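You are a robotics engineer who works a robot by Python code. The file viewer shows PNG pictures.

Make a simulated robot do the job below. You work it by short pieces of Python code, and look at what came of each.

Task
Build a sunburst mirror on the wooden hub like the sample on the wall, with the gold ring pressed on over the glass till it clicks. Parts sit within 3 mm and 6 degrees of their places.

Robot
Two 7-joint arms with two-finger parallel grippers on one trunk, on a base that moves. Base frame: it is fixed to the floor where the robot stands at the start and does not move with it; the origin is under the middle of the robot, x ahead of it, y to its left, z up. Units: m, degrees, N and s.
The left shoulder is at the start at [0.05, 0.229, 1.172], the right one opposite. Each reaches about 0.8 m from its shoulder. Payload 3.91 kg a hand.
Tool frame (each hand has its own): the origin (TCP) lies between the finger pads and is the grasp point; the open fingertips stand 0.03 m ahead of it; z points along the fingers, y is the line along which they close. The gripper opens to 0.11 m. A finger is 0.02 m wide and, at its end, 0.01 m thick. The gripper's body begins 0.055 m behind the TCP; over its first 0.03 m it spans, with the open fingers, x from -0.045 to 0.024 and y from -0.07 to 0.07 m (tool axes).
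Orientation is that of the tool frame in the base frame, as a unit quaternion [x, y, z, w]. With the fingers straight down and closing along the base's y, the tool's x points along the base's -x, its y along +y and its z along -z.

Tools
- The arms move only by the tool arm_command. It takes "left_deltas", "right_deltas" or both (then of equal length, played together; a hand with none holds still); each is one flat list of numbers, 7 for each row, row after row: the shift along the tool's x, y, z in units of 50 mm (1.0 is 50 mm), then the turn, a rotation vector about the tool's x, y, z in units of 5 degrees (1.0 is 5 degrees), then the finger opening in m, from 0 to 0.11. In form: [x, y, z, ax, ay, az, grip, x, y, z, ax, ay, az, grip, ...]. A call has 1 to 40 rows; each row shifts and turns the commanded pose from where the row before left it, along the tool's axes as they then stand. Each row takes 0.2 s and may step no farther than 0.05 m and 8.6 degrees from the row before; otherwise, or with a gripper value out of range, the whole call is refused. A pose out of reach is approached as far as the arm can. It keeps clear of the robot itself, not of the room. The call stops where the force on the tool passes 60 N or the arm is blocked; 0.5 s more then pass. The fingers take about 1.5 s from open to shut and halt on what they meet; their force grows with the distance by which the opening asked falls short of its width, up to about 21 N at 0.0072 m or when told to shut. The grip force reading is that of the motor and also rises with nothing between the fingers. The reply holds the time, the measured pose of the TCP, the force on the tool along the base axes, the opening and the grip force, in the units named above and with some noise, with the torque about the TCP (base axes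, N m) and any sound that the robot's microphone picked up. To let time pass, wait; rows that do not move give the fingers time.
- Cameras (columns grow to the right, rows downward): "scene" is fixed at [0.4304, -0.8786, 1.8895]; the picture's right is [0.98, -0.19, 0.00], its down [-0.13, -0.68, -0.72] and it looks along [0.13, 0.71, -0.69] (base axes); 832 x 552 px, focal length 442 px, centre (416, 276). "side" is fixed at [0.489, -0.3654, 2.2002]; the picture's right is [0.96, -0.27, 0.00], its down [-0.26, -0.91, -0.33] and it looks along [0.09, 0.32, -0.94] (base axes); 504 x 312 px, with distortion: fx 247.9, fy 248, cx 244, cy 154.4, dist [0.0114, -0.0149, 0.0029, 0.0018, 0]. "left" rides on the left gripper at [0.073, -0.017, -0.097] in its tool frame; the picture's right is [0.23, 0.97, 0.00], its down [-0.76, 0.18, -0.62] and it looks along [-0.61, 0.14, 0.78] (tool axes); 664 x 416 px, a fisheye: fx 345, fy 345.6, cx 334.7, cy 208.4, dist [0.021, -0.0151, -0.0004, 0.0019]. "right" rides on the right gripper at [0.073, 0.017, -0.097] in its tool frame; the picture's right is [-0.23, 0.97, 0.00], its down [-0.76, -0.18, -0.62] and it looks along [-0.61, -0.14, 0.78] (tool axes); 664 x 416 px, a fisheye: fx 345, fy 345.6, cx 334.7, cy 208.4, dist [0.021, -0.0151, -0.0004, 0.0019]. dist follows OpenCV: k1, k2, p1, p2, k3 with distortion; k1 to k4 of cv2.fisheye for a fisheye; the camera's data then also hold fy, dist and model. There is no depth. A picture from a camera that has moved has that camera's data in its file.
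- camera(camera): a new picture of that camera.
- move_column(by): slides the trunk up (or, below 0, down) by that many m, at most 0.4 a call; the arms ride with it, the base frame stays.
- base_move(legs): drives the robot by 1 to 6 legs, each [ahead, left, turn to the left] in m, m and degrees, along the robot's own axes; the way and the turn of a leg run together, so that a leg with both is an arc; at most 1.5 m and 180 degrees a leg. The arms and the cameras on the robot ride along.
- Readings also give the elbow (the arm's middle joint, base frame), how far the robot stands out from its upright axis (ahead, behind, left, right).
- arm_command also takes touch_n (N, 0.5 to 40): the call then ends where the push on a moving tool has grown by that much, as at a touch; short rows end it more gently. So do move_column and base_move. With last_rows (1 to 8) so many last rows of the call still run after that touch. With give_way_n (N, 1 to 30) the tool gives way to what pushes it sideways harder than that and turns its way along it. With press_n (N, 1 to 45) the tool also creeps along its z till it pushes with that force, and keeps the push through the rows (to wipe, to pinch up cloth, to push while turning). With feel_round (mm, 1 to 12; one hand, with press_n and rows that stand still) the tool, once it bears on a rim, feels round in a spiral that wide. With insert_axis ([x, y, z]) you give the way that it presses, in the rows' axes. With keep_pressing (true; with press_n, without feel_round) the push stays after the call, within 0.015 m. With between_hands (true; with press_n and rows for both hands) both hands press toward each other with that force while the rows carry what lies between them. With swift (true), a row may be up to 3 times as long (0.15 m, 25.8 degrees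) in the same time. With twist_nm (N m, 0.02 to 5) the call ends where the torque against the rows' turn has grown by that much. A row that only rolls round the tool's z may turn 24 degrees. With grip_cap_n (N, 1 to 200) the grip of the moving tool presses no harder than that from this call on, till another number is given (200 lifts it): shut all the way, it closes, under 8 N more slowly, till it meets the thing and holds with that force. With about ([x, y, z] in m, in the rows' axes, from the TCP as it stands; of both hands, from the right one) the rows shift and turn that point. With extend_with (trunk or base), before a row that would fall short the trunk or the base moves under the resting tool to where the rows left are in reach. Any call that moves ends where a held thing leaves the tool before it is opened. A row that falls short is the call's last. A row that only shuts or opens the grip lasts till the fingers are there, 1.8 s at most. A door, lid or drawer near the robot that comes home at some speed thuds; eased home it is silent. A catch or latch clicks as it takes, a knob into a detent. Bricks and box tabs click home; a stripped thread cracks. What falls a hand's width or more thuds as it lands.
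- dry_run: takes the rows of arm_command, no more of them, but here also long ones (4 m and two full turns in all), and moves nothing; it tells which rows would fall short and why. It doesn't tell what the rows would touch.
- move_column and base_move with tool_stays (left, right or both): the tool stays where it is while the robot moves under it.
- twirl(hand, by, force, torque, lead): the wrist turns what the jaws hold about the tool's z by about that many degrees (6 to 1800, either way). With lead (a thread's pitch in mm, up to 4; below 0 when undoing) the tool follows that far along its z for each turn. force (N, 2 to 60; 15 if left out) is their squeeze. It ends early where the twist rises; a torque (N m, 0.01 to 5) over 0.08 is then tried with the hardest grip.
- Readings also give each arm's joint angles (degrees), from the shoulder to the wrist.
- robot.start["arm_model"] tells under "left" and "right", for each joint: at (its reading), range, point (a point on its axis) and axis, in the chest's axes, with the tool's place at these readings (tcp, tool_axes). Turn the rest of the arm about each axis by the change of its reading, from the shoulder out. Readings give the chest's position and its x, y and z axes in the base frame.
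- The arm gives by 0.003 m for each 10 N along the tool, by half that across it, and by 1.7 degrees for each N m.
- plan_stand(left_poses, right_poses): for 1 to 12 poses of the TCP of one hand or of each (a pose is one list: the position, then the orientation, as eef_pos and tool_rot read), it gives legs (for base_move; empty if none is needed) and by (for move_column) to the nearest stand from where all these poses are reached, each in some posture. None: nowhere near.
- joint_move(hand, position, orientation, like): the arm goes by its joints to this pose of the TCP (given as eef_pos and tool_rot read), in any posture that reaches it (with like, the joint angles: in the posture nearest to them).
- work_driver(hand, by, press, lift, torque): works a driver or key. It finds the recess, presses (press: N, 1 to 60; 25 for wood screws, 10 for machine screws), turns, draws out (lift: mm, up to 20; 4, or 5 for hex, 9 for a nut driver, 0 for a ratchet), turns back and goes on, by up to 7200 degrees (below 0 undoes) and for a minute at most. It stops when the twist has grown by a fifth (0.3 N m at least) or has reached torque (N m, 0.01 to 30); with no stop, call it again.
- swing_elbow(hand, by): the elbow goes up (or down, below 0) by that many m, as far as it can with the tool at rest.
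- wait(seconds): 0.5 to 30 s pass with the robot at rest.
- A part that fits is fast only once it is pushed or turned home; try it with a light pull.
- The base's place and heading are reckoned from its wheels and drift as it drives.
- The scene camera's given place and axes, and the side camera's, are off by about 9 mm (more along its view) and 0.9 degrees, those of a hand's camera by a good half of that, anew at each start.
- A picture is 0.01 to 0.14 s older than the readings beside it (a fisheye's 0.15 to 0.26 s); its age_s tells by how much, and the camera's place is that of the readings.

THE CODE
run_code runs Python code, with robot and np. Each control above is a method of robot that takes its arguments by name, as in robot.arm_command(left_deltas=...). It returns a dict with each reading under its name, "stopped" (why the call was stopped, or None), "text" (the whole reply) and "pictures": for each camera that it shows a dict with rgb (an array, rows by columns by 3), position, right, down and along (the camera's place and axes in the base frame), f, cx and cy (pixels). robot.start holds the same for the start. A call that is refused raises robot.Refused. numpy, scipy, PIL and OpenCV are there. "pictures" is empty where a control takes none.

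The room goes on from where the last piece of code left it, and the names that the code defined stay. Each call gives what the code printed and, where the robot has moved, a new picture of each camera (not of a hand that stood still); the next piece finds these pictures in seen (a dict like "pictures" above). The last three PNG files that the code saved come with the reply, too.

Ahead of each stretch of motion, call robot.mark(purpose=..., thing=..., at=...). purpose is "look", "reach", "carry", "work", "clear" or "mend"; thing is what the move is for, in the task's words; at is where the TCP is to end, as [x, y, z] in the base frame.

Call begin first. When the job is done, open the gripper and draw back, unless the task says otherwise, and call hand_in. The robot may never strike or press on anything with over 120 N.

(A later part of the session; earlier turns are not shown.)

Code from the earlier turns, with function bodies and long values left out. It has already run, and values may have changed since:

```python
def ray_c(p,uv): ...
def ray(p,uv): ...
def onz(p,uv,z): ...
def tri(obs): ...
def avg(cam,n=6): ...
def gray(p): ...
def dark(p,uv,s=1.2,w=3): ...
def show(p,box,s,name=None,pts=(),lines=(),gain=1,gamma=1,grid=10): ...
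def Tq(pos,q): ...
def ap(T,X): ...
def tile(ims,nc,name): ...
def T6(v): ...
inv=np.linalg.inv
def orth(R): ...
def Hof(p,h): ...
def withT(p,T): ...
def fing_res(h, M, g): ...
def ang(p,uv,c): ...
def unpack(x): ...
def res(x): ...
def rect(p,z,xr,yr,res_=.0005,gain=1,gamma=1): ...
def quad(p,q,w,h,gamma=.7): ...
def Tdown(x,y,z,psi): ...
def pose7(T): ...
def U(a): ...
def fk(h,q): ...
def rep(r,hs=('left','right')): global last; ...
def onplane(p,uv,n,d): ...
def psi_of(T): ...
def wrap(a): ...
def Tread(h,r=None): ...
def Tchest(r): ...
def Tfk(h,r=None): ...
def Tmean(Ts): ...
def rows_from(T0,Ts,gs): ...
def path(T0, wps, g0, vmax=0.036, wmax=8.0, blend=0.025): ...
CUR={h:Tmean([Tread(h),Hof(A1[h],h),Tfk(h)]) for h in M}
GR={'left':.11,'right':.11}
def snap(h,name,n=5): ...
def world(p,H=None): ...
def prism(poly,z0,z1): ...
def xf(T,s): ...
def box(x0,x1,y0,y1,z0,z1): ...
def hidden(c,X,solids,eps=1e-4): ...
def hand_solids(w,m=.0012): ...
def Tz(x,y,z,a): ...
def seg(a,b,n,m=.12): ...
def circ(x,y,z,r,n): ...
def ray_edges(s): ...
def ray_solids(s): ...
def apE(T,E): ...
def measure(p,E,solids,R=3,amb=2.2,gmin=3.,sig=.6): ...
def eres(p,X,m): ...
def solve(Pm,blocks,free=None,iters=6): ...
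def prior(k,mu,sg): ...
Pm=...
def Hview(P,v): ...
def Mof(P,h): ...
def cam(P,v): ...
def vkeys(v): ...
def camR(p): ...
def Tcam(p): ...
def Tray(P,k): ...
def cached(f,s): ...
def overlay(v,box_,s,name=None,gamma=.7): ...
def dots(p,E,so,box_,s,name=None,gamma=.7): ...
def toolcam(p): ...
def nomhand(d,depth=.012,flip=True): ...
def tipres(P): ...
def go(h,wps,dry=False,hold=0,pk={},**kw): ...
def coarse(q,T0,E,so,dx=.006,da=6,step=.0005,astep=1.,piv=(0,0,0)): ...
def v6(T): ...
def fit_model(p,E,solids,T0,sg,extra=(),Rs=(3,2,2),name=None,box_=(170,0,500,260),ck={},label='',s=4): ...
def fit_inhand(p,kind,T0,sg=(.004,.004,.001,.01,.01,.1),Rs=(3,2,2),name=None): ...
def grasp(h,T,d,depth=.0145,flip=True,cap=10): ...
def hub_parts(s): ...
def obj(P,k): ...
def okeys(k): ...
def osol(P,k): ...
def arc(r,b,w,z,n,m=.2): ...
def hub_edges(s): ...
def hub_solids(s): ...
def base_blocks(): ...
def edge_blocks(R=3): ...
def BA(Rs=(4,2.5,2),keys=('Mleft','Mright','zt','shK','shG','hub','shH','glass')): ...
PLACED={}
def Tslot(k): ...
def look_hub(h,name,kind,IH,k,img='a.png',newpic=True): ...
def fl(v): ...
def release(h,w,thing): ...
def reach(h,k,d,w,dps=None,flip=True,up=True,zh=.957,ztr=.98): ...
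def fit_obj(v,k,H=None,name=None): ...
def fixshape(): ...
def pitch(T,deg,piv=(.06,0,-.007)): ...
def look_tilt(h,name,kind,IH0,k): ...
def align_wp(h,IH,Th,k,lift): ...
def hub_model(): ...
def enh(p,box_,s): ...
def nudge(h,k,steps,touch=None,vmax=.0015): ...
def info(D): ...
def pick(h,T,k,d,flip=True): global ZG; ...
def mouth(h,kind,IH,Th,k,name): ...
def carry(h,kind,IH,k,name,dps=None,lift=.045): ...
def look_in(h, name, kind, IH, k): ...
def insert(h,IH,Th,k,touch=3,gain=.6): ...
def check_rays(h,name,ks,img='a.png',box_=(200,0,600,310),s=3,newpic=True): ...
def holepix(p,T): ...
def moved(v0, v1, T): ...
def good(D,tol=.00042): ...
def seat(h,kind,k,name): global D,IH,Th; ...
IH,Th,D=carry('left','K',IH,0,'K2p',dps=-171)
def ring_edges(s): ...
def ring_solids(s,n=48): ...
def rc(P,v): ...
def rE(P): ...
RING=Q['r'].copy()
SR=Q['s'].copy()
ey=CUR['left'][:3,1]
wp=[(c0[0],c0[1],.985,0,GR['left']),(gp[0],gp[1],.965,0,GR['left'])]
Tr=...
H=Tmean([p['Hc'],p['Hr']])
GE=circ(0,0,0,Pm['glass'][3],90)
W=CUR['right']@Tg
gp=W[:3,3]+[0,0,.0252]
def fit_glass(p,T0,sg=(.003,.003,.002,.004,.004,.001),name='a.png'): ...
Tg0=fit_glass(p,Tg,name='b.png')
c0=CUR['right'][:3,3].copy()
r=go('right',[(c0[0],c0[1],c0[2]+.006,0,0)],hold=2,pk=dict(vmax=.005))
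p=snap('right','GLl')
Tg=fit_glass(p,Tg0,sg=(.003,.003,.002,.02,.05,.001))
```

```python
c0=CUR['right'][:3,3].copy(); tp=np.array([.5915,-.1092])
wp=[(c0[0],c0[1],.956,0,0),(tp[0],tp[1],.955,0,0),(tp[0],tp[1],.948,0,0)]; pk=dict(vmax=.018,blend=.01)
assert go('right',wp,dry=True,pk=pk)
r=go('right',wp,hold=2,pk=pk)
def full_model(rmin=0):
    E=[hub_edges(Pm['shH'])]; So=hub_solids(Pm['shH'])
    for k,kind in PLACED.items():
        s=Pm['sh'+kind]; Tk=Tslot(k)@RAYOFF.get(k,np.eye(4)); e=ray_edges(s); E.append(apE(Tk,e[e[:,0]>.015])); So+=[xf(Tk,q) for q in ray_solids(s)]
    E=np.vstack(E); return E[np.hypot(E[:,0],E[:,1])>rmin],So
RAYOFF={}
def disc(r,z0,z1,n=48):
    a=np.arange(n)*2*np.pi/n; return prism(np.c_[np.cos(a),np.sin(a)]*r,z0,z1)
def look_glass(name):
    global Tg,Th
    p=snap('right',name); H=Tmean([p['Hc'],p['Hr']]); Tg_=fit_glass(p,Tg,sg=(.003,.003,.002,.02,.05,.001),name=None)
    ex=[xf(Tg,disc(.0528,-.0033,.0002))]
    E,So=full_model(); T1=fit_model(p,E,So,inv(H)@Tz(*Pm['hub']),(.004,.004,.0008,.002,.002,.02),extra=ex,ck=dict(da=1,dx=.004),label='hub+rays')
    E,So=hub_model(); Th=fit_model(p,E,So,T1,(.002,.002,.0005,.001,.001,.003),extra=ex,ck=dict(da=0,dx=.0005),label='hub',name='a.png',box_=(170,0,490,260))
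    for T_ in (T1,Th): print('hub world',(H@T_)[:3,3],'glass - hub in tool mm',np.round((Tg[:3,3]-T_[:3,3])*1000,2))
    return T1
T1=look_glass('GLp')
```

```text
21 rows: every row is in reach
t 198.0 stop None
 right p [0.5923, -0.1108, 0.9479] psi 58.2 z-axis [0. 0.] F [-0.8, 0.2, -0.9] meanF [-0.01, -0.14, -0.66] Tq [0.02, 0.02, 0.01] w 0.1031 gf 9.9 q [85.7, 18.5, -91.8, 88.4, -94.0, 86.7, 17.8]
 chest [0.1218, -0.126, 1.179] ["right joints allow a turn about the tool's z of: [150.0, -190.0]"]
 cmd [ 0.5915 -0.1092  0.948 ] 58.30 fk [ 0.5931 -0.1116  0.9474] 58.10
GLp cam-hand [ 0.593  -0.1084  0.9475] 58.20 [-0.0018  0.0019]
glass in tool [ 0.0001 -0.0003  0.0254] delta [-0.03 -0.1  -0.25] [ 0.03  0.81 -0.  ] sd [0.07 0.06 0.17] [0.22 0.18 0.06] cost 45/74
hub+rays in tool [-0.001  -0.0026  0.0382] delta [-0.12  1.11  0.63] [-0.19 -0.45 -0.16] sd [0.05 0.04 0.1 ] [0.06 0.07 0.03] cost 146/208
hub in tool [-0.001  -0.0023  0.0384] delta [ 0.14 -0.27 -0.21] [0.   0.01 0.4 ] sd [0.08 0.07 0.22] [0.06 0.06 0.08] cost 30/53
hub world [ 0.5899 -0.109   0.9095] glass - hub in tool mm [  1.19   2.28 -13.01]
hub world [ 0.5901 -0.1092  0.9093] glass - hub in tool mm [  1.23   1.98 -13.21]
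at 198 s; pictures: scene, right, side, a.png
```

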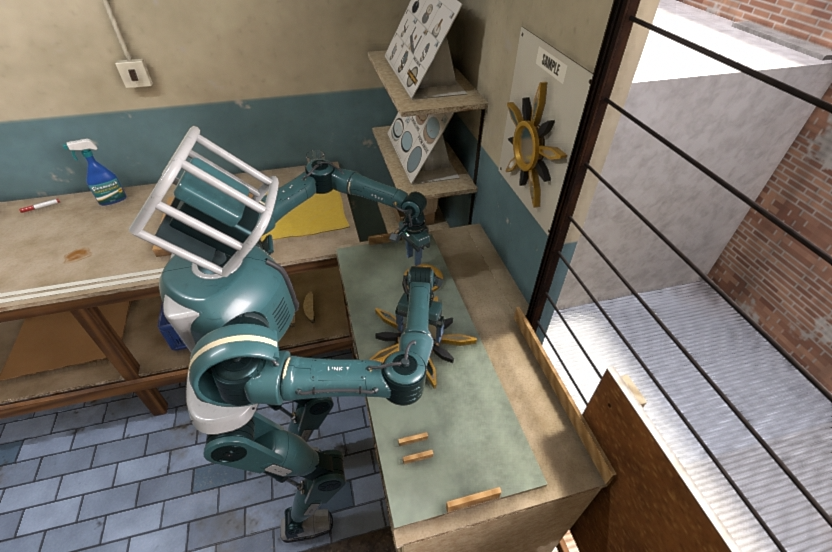

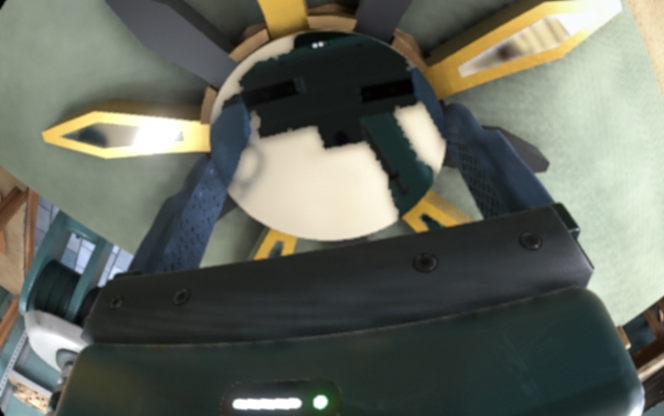

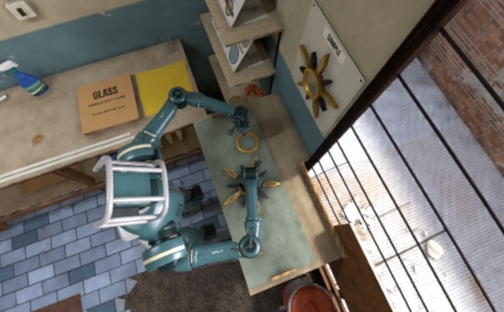

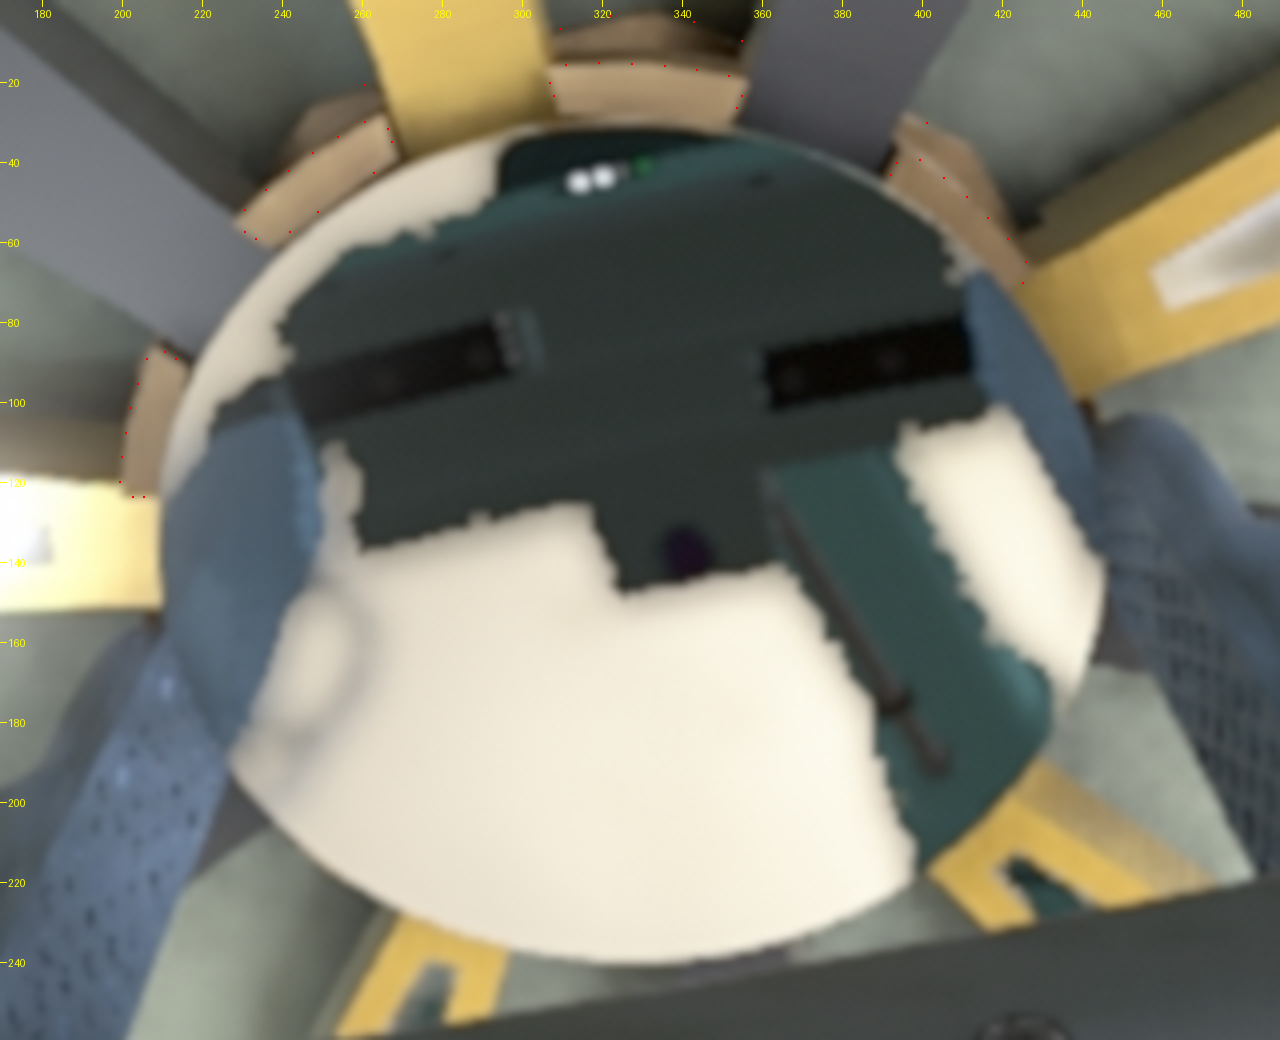

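```python
print(CUR, GR)
T1=look_glass('GLq')
```

```text
{'left': array([[-0.9259, -0.3779,  0.    ,  0.6309],
       [-0.3779,  0.9259,  0.    ,  0.1803],
       [ 0.    ,  0.    , -1.    ,  0.965 ],
       [ 0.    ,  0.    ,  0.    ,  1.    ]]), 'right': array([[ 0.5255,  0.8508,  0.    ,  0.5915],
       [ 0.8508, -0.5255,  0.    , -0.1092],
       [ 0.    ,  0.    , -1.    ,  0.948 ],
       [ 0.    ,  0.    ,  0.    ,  1.    ]])} {'left': 0.036, 'right': 0.0}
GLq cam-hand [ 0.593  -0.1084  0.9475] 58.20 [-0.0018  0.0019]
glass in tool [ 0.0001 -0.0003  0.0254] delta [-0.02 -0.1  -0.24] [ 0.03  0.81 -0.  ] sd [0.07 0.06 0.17] [0.22 0.18 0.06] cost 45/73
hub+rays in tool [-0.001  -0.0026  0.0382] delta [-0.12  1.11  0.63] [-0.19 -0.44 -0.15] sd [0.05 0.04 0.1 ] [0.06 0.07 0.03] cost 149/209
hub in tool [-0.001  -0.0023  0.0384] delta [ 0.15 -0.27 -0.2 ] [0.   0.01 0.4 ] sd [0.08 0.07 0.22] [0.06 0.06 0.08] cost 30/53
hub world [ 0.5899 -0.109   0.9095] glass - hub in tool mm [  1.19   2.29 -13.01]
hub world [ 0.5901 -0.1092  0.9093] glass - hub in tool mm [  1.23   1.98 -13.21]
at 198 s; pictures: a.png
```

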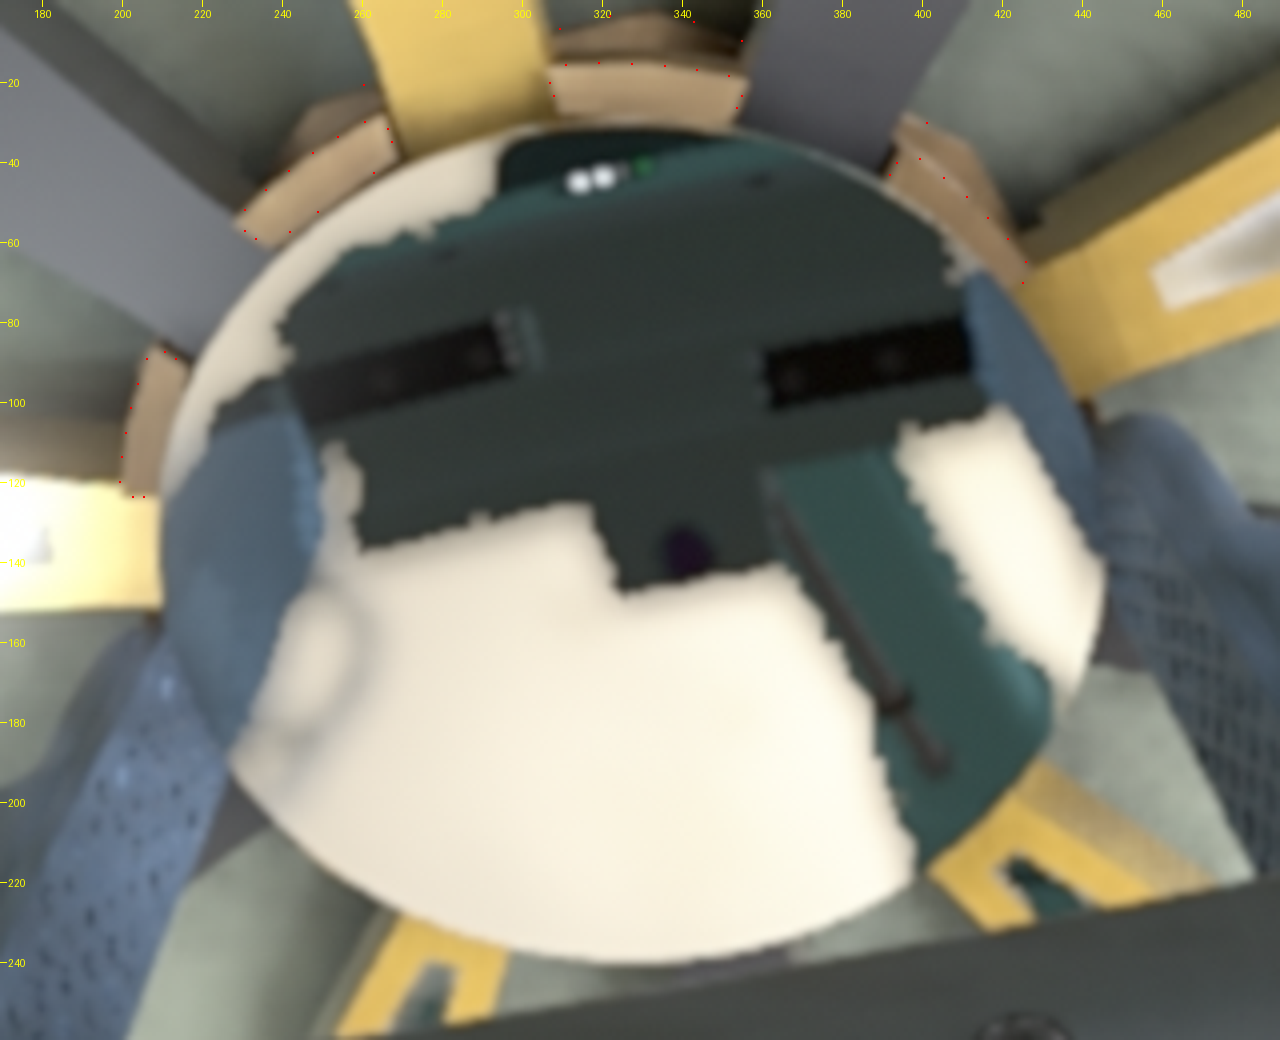

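```python
h='right'
c=CUR[h][:3,3]+CUR[h][:3,:3]@np.array([-.0011,-.0020,0.0035])
robot.mark(purpose='carry',thing='glass',at=fl([c[0],c[1],0.942]))
r=go(h,[(c[0],c[1],c[2],0,0.0)],hold=2,touch_n=4)
T1=look_glass('GLr')
```

```text
t 199.0 stop None
 right p [0.5904, -0.1113, 0.9439] psi 58.2 z-axis [0. 0.] F [0.5, 0.3, -1.4] meanF [-0.03, -0.02, -0.54] Tq [0.02, -0.02, -0.01] w 0.1031 gf 10.0 q [85.4, 18.5, -92.0, 88.7, -94.2, 86.5, 18.1]
 chest [0.1218, -0.126, 1.179] ["right joints allow a turn about the tool's z of: [150.0, -190.0]"]
 cmd [ 0.5892 -0.1091  0.9445] 58.30 fk [ 0.5909 -0.1113  0.9442] 58.13
GLr cam-hand [ 0.5926 -0.109   0.9434] 58.21 [0.0007 0.0022]
glass in tool [ 0.0001 -0.0003  0.0254] delta [-0.07 -0.11 -0.28] [-0.12  0.94  0.  ] sd [0.08 0.06 0.17] [0.23 0.18 0.06] cost 56/74
hub+rays in tool [-0.0002 -0.0013  0.0348] delta [ 0.1   0.42 -0.01] [-0.18 -0.54 -0.14] sd [0.04 0.04 0.08] [0.05 0.06 0.03] cost 161/220
hub in tool [-0.0002 -0.001   0.035 ] delta [ 0.15 -0.23 -0.24] [ 0.01 -0.01  0.45] sd [0.05 0.05 0.13] [0.05 0.05 0.07] cost 29/69
hub world [ 0.5903 -0.1096  0.9089] glass - hub in tool mm [ 0.36  0.92 -9.62]
hub world [ 0.5906 -0.1097  0.9087] glass - hub in tool mm [ 0.37  0.64 -9.85]
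at 199 s; pictures: scene, right, side, a.png
```

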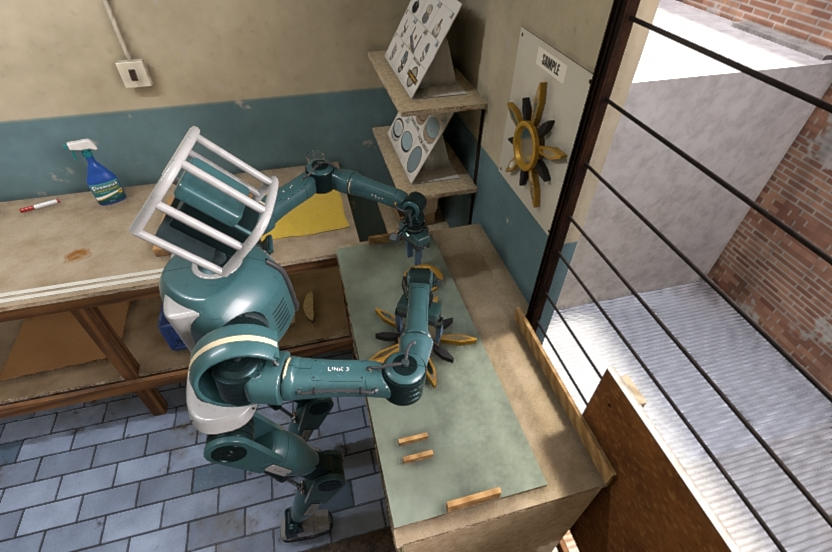

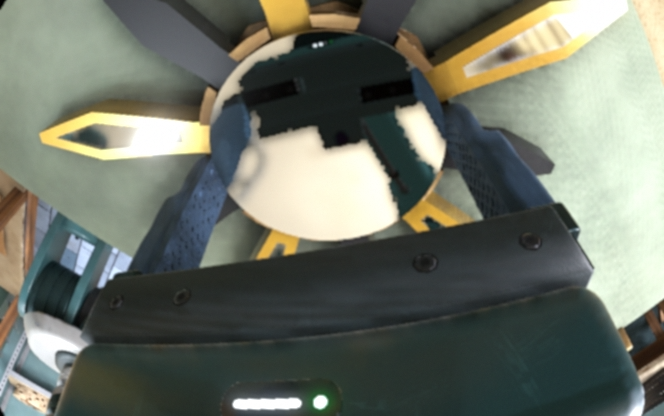

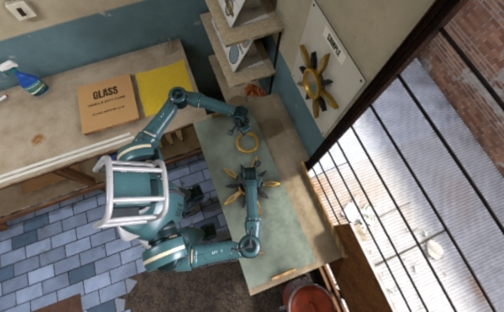

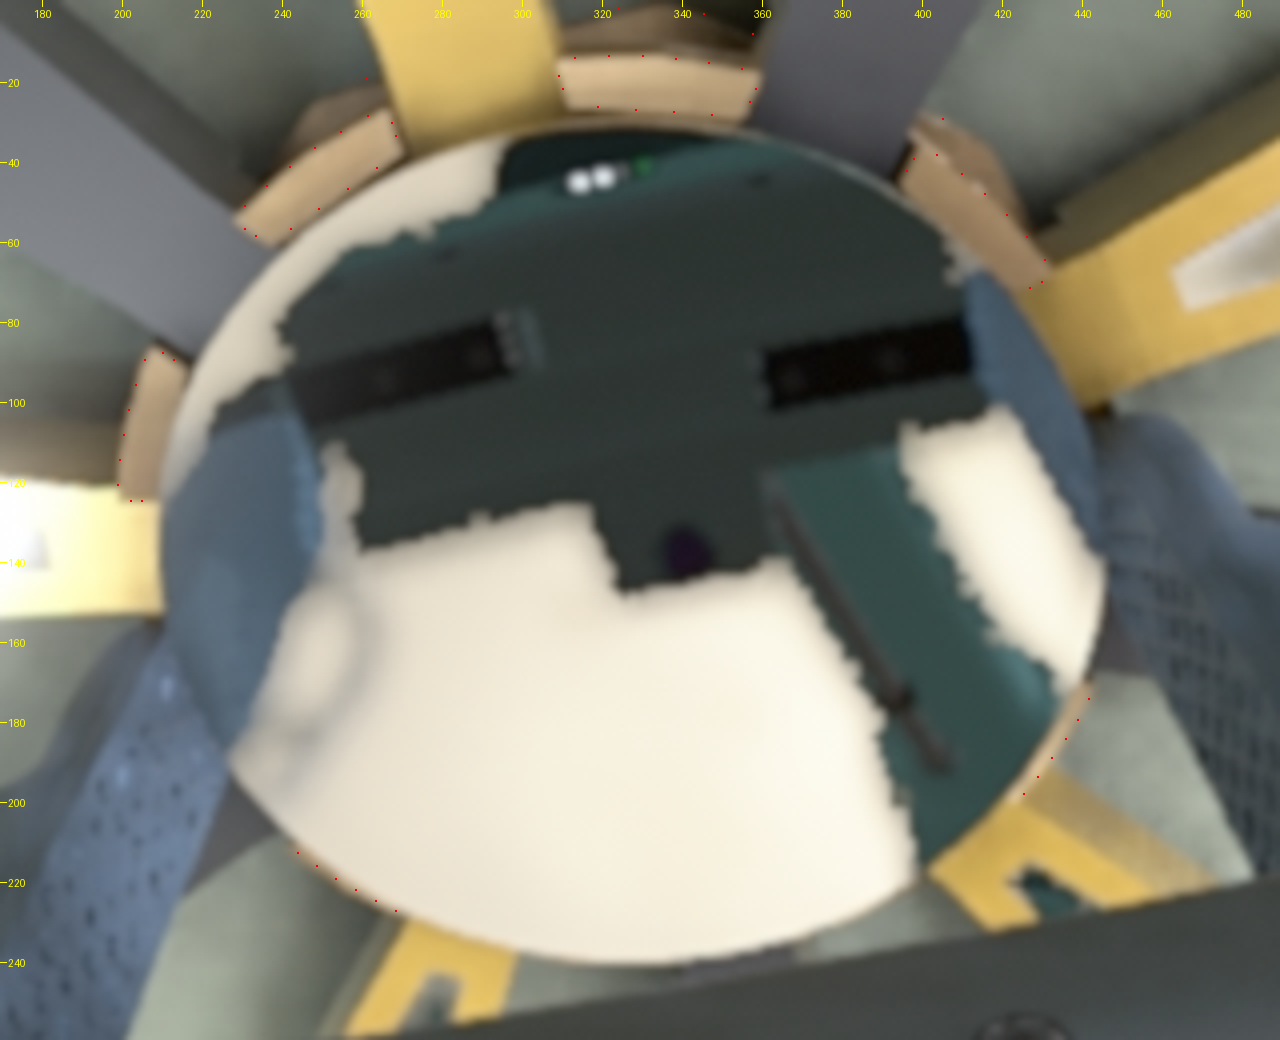

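```python
c=CUR[h][:3,3]+CUR[h][:3,:3]@np.array([-.0003,-.0008,0.0016])
r=go(h,[(c[0],c[1],c[2],0,0.0)],hold=2,touch_n=3)
T1=look_glass('GLs')
```

```text
t 200.5 stop stopped in row 4 (right hand): the force on the tool changed by as much as was asked; the commanded pose now lies on the row's line, as far along as the tool got
 right p [0.5895, -0.1103, 0.9439] psi 58.2 z-axis [0. 0.] F [-0.1, 0.0, 0.5] meanF [-0.04, -0.84, 1.95] Tq [-0.04, -0.01, -0.02] w 0.1031 gf 9.9 q [85.3, 18.5, -92.0, 88.9, -94.4, 86.4, 18.3]
 chest [0.1218, -0.1261, 1.179] ["right joints allow a turn about the tool's z of: [150.0, -190.0]", "stopped in row 4 (right hand): the force on the tool changed by as much as was asked; the commanded pose now lies on the row's line, as far along as the tool got"]
 cmd [ 0.5884 -0.1089  0.9429] 58.30 fk [ 0.5902 -0.111   0.9435] 58.13
GLs cam-hand [ 0.5899 -0.1085  0.9434] 58.16 [ 0.0009 -0.0001]
glass in tool [ 0.0001 -0.0003  0.0253] delta [ 0.01 -0.11 -0.18] [-0.05  0.94 -0.  ] sd [0.08 0.06 0.17] [0.22 0.18 0.06] cost 48/73
hub+rays in tool [ 0.0001 -0.0001  0.0342] delta [-0.35  1.01  0.51] [-0.16 -0.52 -0.19] sd [0.04 0.04 0.08] [0.05 0.06 0.03] cost 175/225
hub in tool [0.0001 0.0001 0.0345] delta [ 0.13 -0.22 -0.33] [ 0.03 -0.01  0.46] sd [0.05 0.05 0.12] [0.05 0.05 0.07] cost 30/74
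hub world [ 0.5897 -0.1092  0.9094] glass - hub in tool mm [ 0.07 -0.22 -9.05]
hub world [ 0.5899 -0.1094  0.9091] glass - hub in tool mm [ 0.09 -0.47 -9.38]
at 200 s; pictures: scene, side, a.png
```

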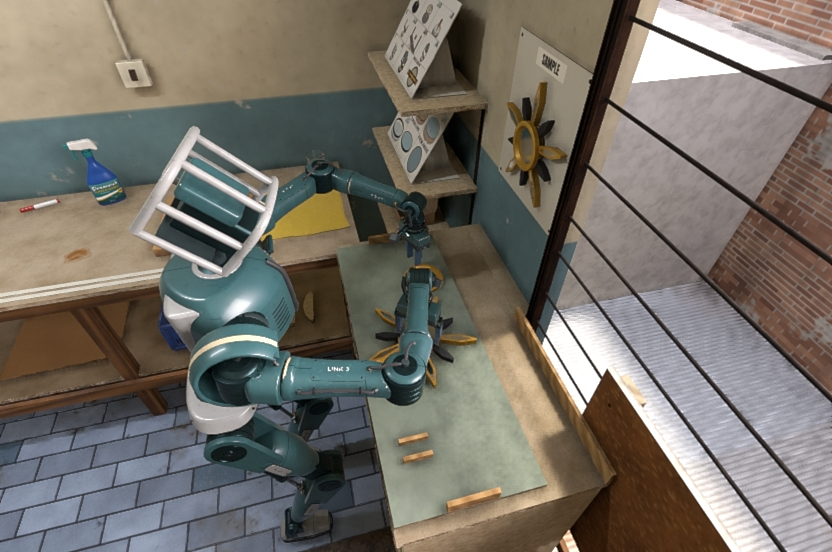

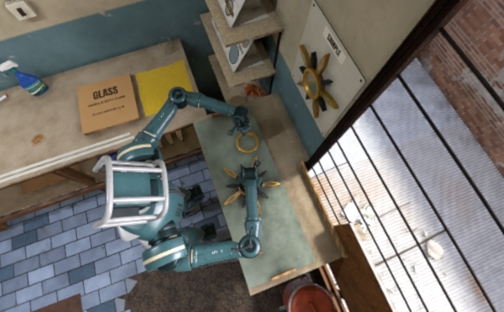

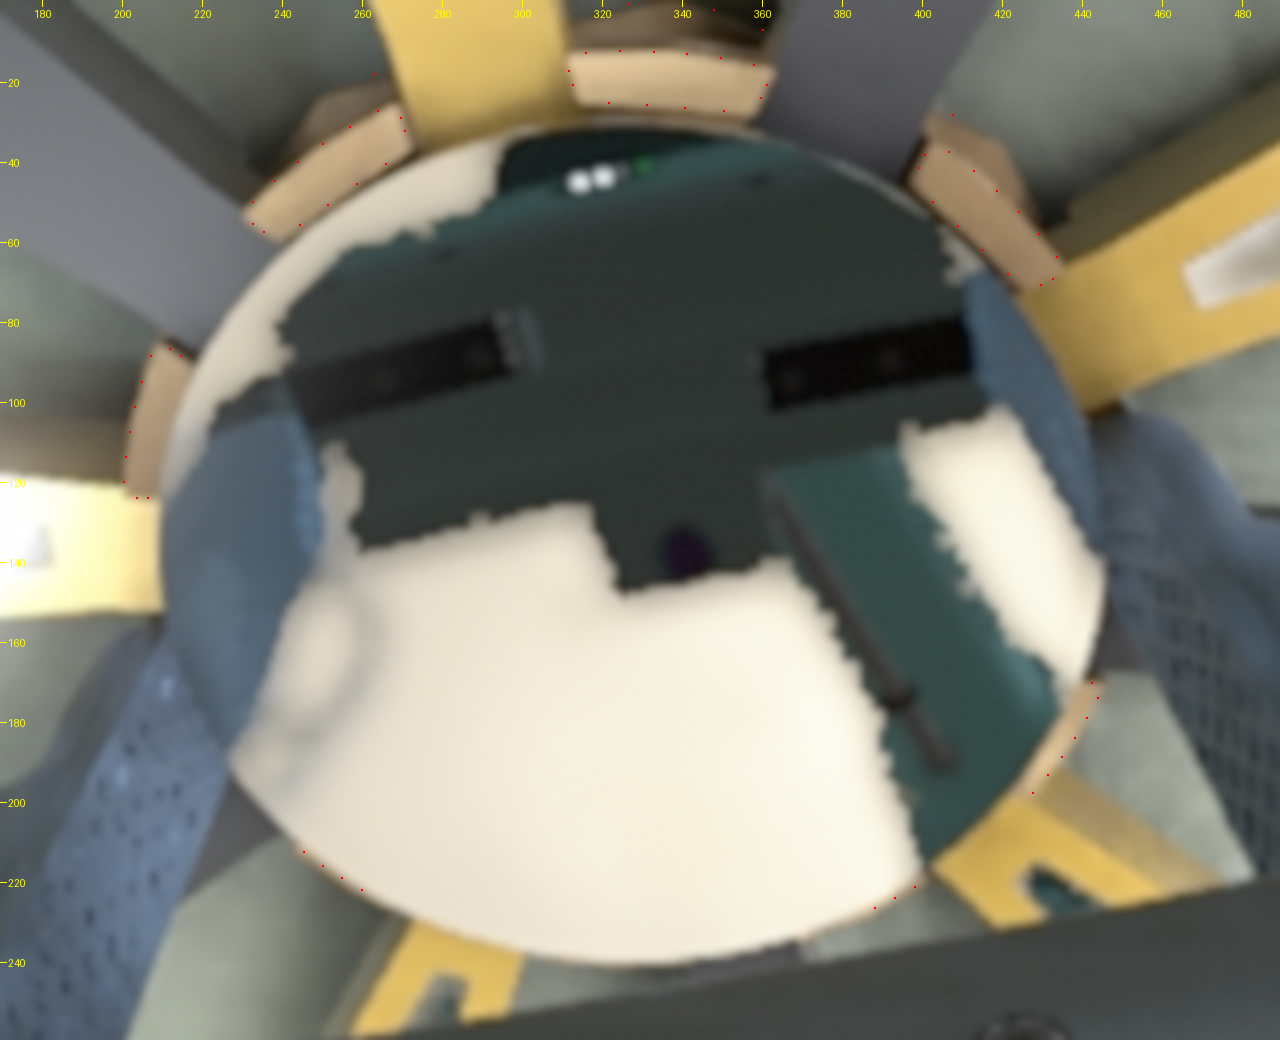

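```python
Th_rel=T1.copy()
c0=CUR[h][:3,3].copy(); robot.mark(purpose='clear',thing='glass',at=fl(c0))
r=robot.arm_command(right_deltas=[0,0,0,0,0,0,0.11]*2); GR[h]=0.11; rep(r,(h,))
p=snap('right','GLt')
Tg2=Tg.copy(); Tg2[2,3]=0.0312
Tg2=fit_glass(p,Tg2,sg=(.003,.003,.003,.05,.05,.001),name='b.png')
H=Tmean([p['Hc'],p['Hr']])
ex=[xf(Tg2,disc(.0528,-.0033,.0002))]
E,So=full_model(); T1=fit_model(p,E,So,Th_rel,(.004,.004,.0008,.002,.002,.02),extra=ex,ck=dict(da=1,dx=.002),label='hub+rays',name='a.png',box_=(170,0,490,260))
print('glass in hub frame',np.round((inv(T1)@Tg2)[:3,3]*1000,2),np.degrees((inv(T1)@Tg2)[:2,2]))
```

```text
t 201.2 stop None
 right p [0.5895, -0.1103, 0.9439] psi 58.2 z-axis [0. 0.] F [0.1, 0.0, 0.3] meanF [-0.15, 0.05, 0.34] Tq [0.04, 0.0, 0.0] w 0.1102 gf 0.1 q [85.3, 18.5, -92.0, 88.9, -94.4, 86.4, 18.3]
 chest [0.1218, -0.1261, 1.179] ["right joints allow a turn about the tool's z of: [150.0, -190.0]"]
GLt cam-hand [ 0.5898 -0.1085  0.9434] 58.16 [ 0.0009 -0.0001]
glass in tool [ 0.0003 -0.0002  0.0307] delta [0.24 0.   0.47] [0.17 0.37 0.  ] sd [0.07 0.06 0.14] [0.18 0.19 0.06] cost 75/93
hub+rays in tool [ 0.0001 -0.      0.0342] delta [ 0.05 -0.09 -0.03] [ 0.   -0.11  0.06] sd [0.04 0.04 0.07] [0.05 0.06 0.03] cost 213/255
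glass in hub frame [0.13 0.22 3.52] [ 0.0884 -0.1323]
at 201 s; pictures: scene, right, side, b.png, a.png
```

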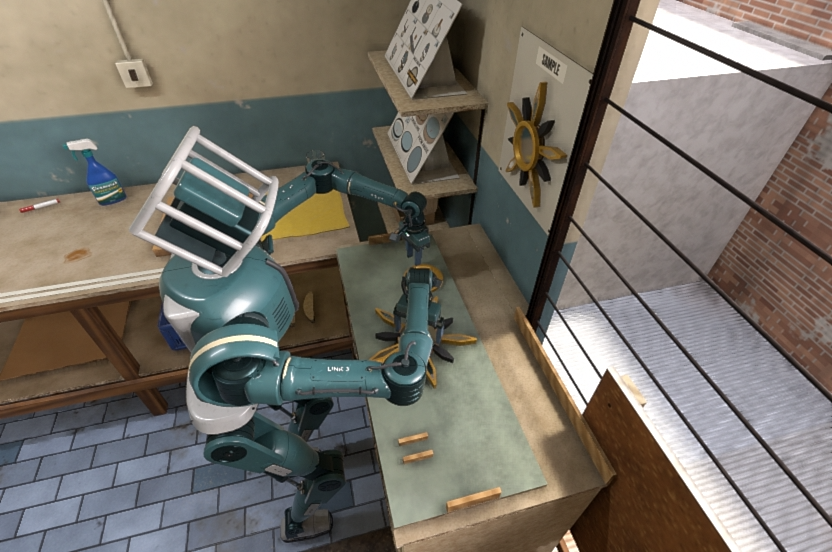

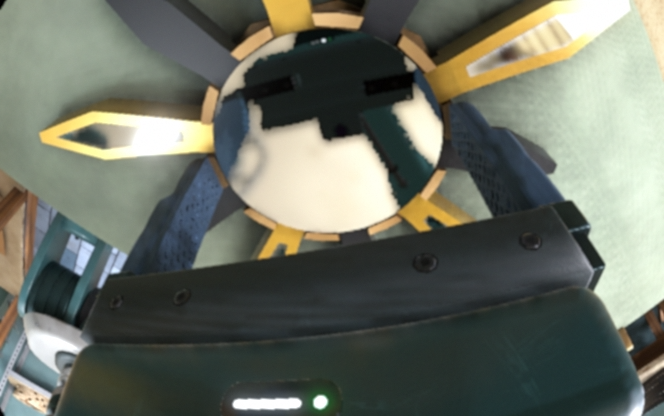

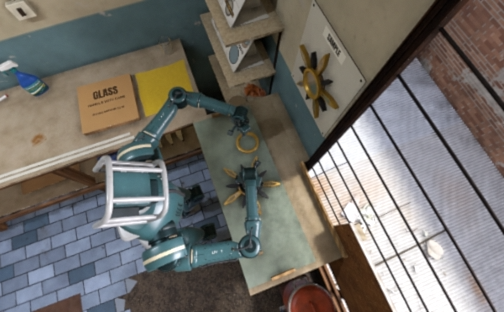

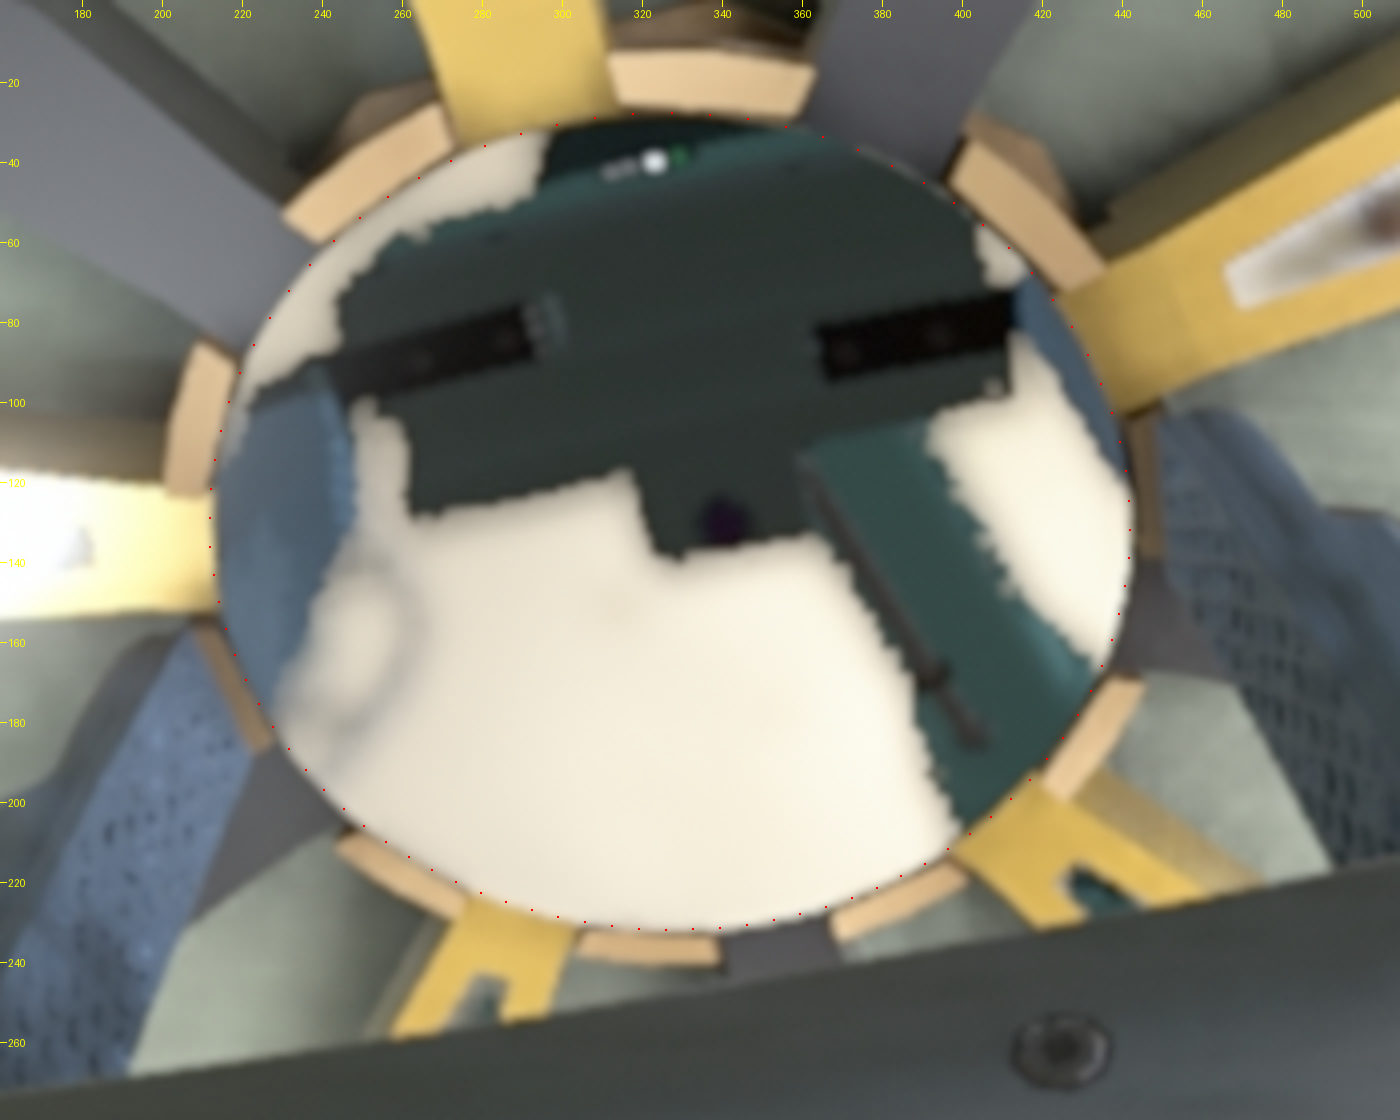

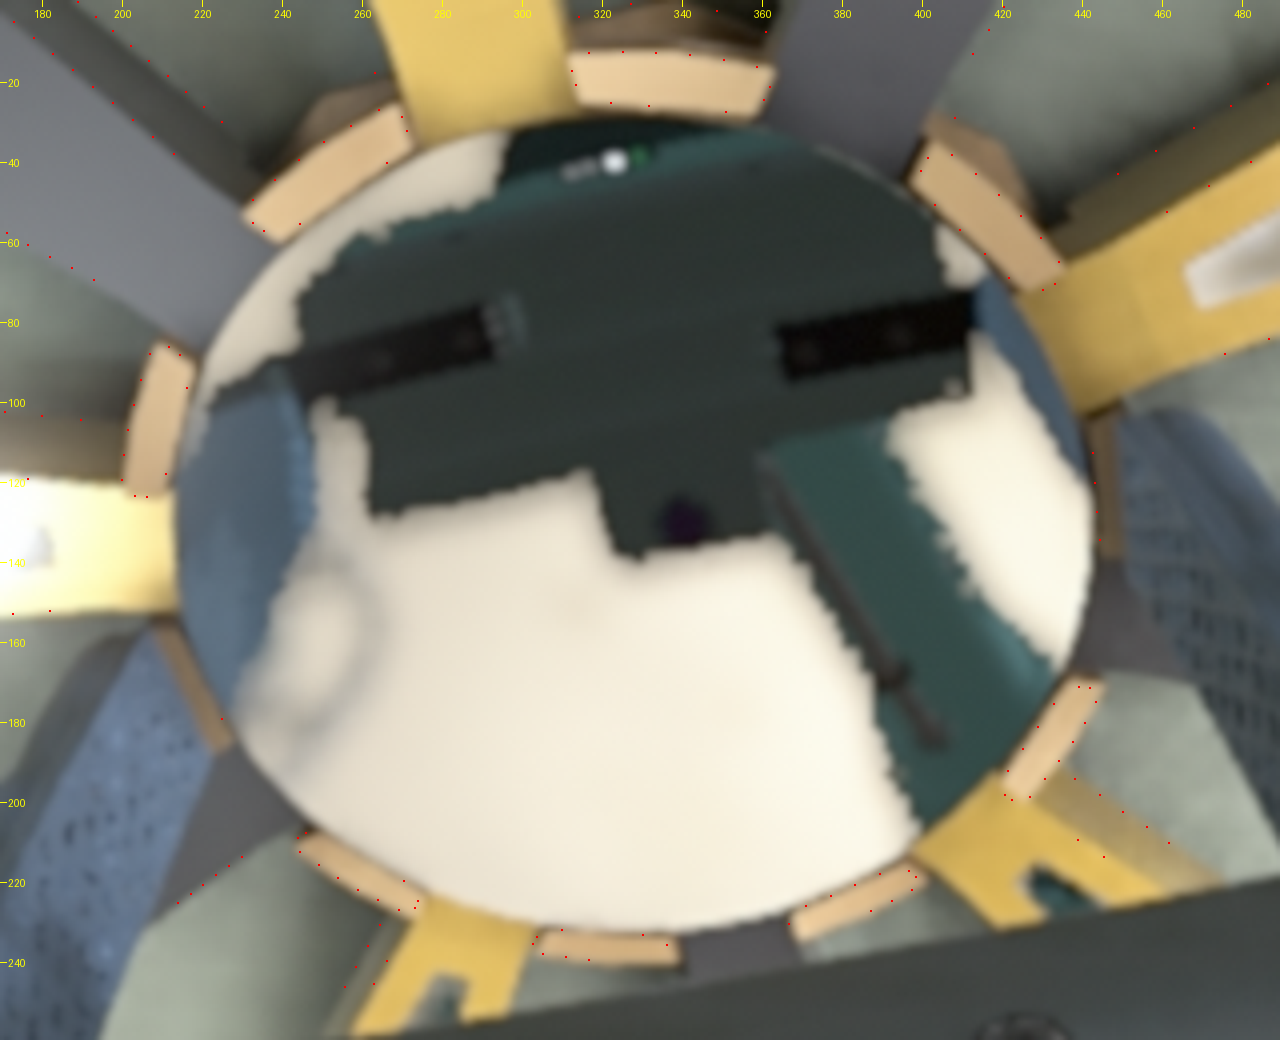

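```python
h='right'
c=np.array([0.5884,-0.1089,0.9440])
Tc=Tdown(c,58.3) if False else CUR[h].copy()
print(CUR[h])
```

```text
[[ 0.5276  0.8495  0.      0.5895]
 [ 0.8495 -0.5276  0.     -0.1103]
 [ 0.      0.     -1.      0.9439]
 [ 0.      0.      0.      1.    ]]
at 201 s; pictures: none, as the robot has not moved
```

```python
CUR['right']=Tdown(0.5884,-0.1089,0.9440,58.3)
wps=[(0.5884,-0.1089,1.01,0,.11),(0.50,-0.42,1.06,0,.11)]
if go('right',wps,dry=True):
    robot.mark(purpose='clear',thing='glass',at=[0.50,-0.42,1.06])
    r=go('right',wps,hold=1)
    rep(r,('left',))
    p=snap('left','RGa')
    Tr=fit_model(p,ring_edges(SR),ring_solids(SR),Tr,(.004,.004,.003,.004,.004,.001),ck=dict(da=0,dx=.004),label='ring',name='a.png',box_=(100,0,420,240))
    H=Tmean([p['Hc'],p['Hr']]); print('ring world',(H@Tr)[:3,3])
```

```text
13 rows: every row is in reach
t 204.2 stop None
 right p [0.5009, -0.4225, 1.0591] psi 58.2 z-axis [0. 0.] F [0.1, -0.2, 0.2] meanF None Tq [-0.02, -0.03, -0.02] w 0.1102 gf 0.1 q [93.0, 79.0, -78.7, 123.8, -81.5, 101.4, -6.6]
 chest [0.1218, -0.126, 1.179] ["right joints allow a turn about the tool's z of: [170.0, -160.0]"]
 cmd [ 0.5  -0.42  1.06] 58.30 fk [ 0.5012 -0.4221  1.0596] 58.14
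t 204.2 stop None
 left p [0.632, 0.1807, 0.9659] psi -157.6 z-axis [0.0016 0.0024] F [0.0, 0.0, 0.9] meanF None Tq [-0.03, 0.0, -0.03] w 0.0364 gf 0.0 q [93.6, 42.1, -99.8, 81.1, -86.3, 83.1, -124.8]
 chest [0.1218, -0.126, 1.179] ["right joints allow a turn about the tool's z of: [170.0, -160.0]"]
RGa cam-hand [0.632  0.1792 0.9664] -157.67 [0.0005 0.0007]
ring in tool [-0.0014 -0.0549  0.0744] delta [ 0.14 -0.02 -0.01] [-0.01 -0.08  0.  ] sd [0.06 0.04 0.13] [0.14 0.12 0.06] cost 12/118
ring world [0.6543 0.1298 0.8916]
at 204 s; pictures: scene, right, side, a.png
```

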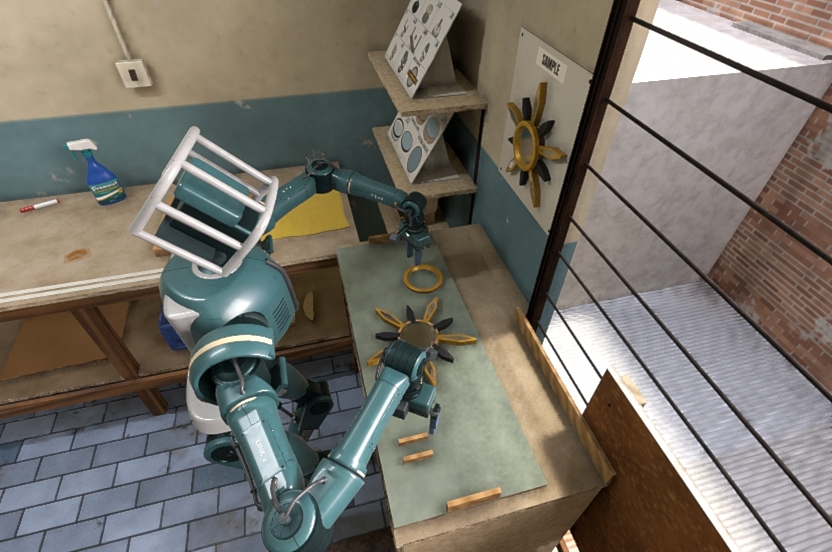

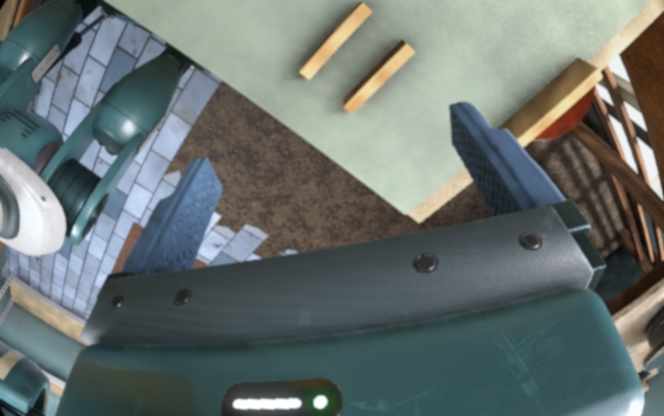

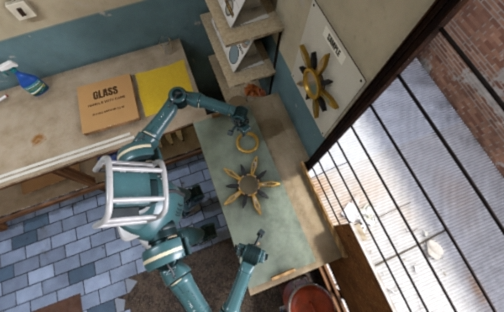

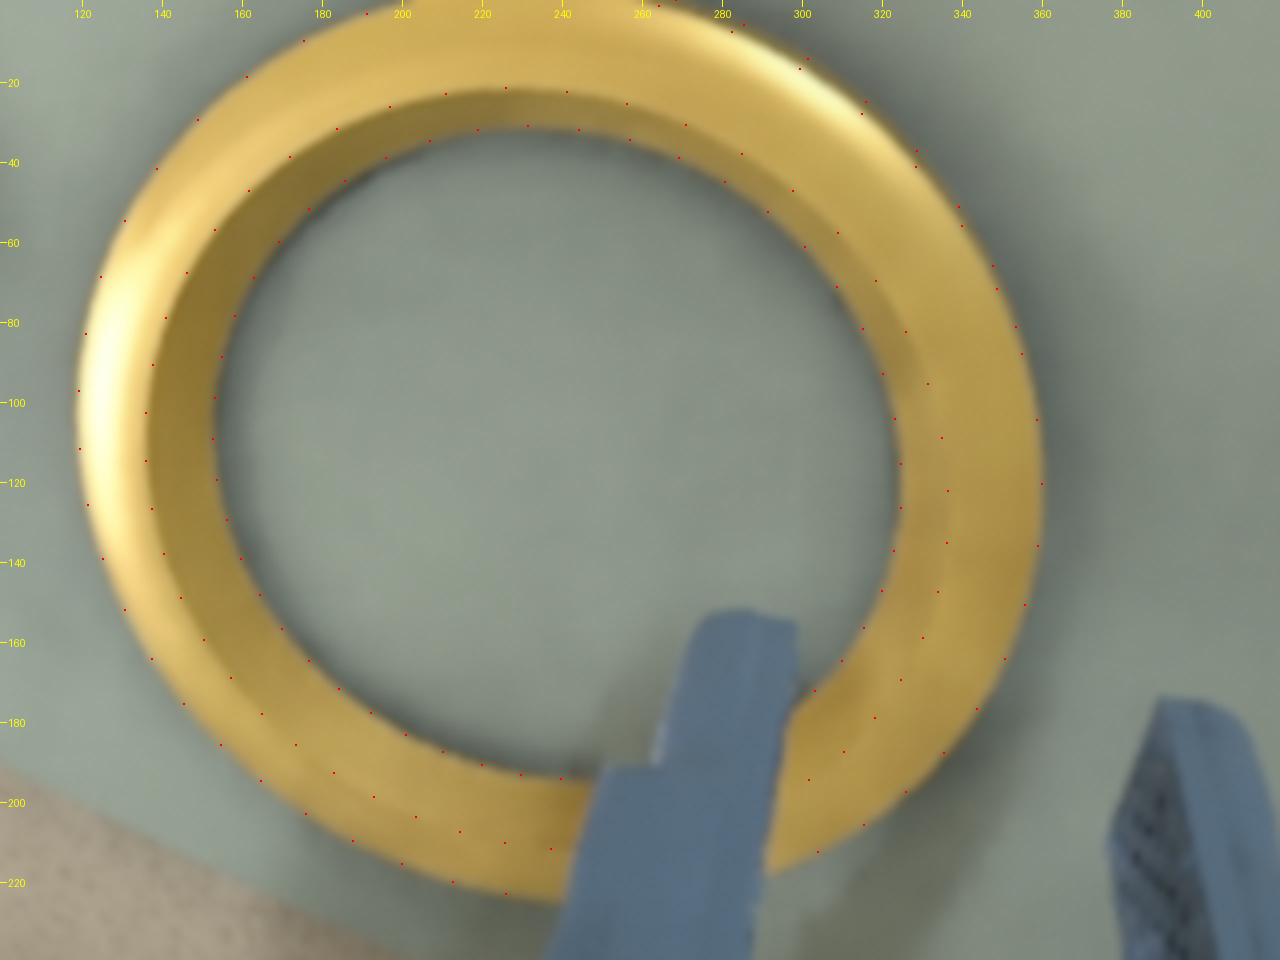

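```python
h='left'
c=CUR[h][:3,3]+CUR[h][:3,:3]@np.array([-.0013,-.0001,0.0426])
robot.mark(purpose='reach',thing='gold ring',at=fl(c))
r=go(h,[(c[0],c[1],c[2],0,0.034)],hold=2,pk=dict(vmax=.016))
p=snap('left','RGb')
T0=Tr.copy(); T0[:3,3]=[0,-.0548,.0318]
Tr=fit_model(p,ring_edges(SR),ring_solids(SR),T0,(.004,.004,.003,.004,.004,.001),ck=dict(da=0,dx=.003),label='ring',name='a.png',box_=(40,0,420,280),s=3)
```

```text
t 205.7 stop None
 left p [0.6315, 0.1801, 0.9231] psi -157.6 z-axis [-0.0008  0.0039] F [-0.5, -0.4, 0.3] meanF [-0.05, -0.32, 0.46] Tq [-0.01, -0.01, 0.04] w 0.0331 gf 0.0 q [89.1, 41.3, -100.9, 79.5, -88.6, 78.7, -125.2]
 chest [0.1218, -0.1261, 1.179] ["left joints allow a turn about the tool's z of: [40.0, -290.0]"]
 cmd [0.6321 0.1807 0.9224] -157.80 fk [0.6326 0.1807 0.9225] -157.51
RGb cam-hand [0.6326 0.1802 0.9228] -157.65 [-0.0014  0.0019]
ring in tool [-0.0002 -0.0553  0.031 ] delta [ 0.36 -0.36  0.83] [ 0.07 -0.05  0.  ] sd [0.05 0.04 0.08] [0.09 0.08 0.06] cost 17/137
at 206 s; pictures: scene, left, side, a.png
```

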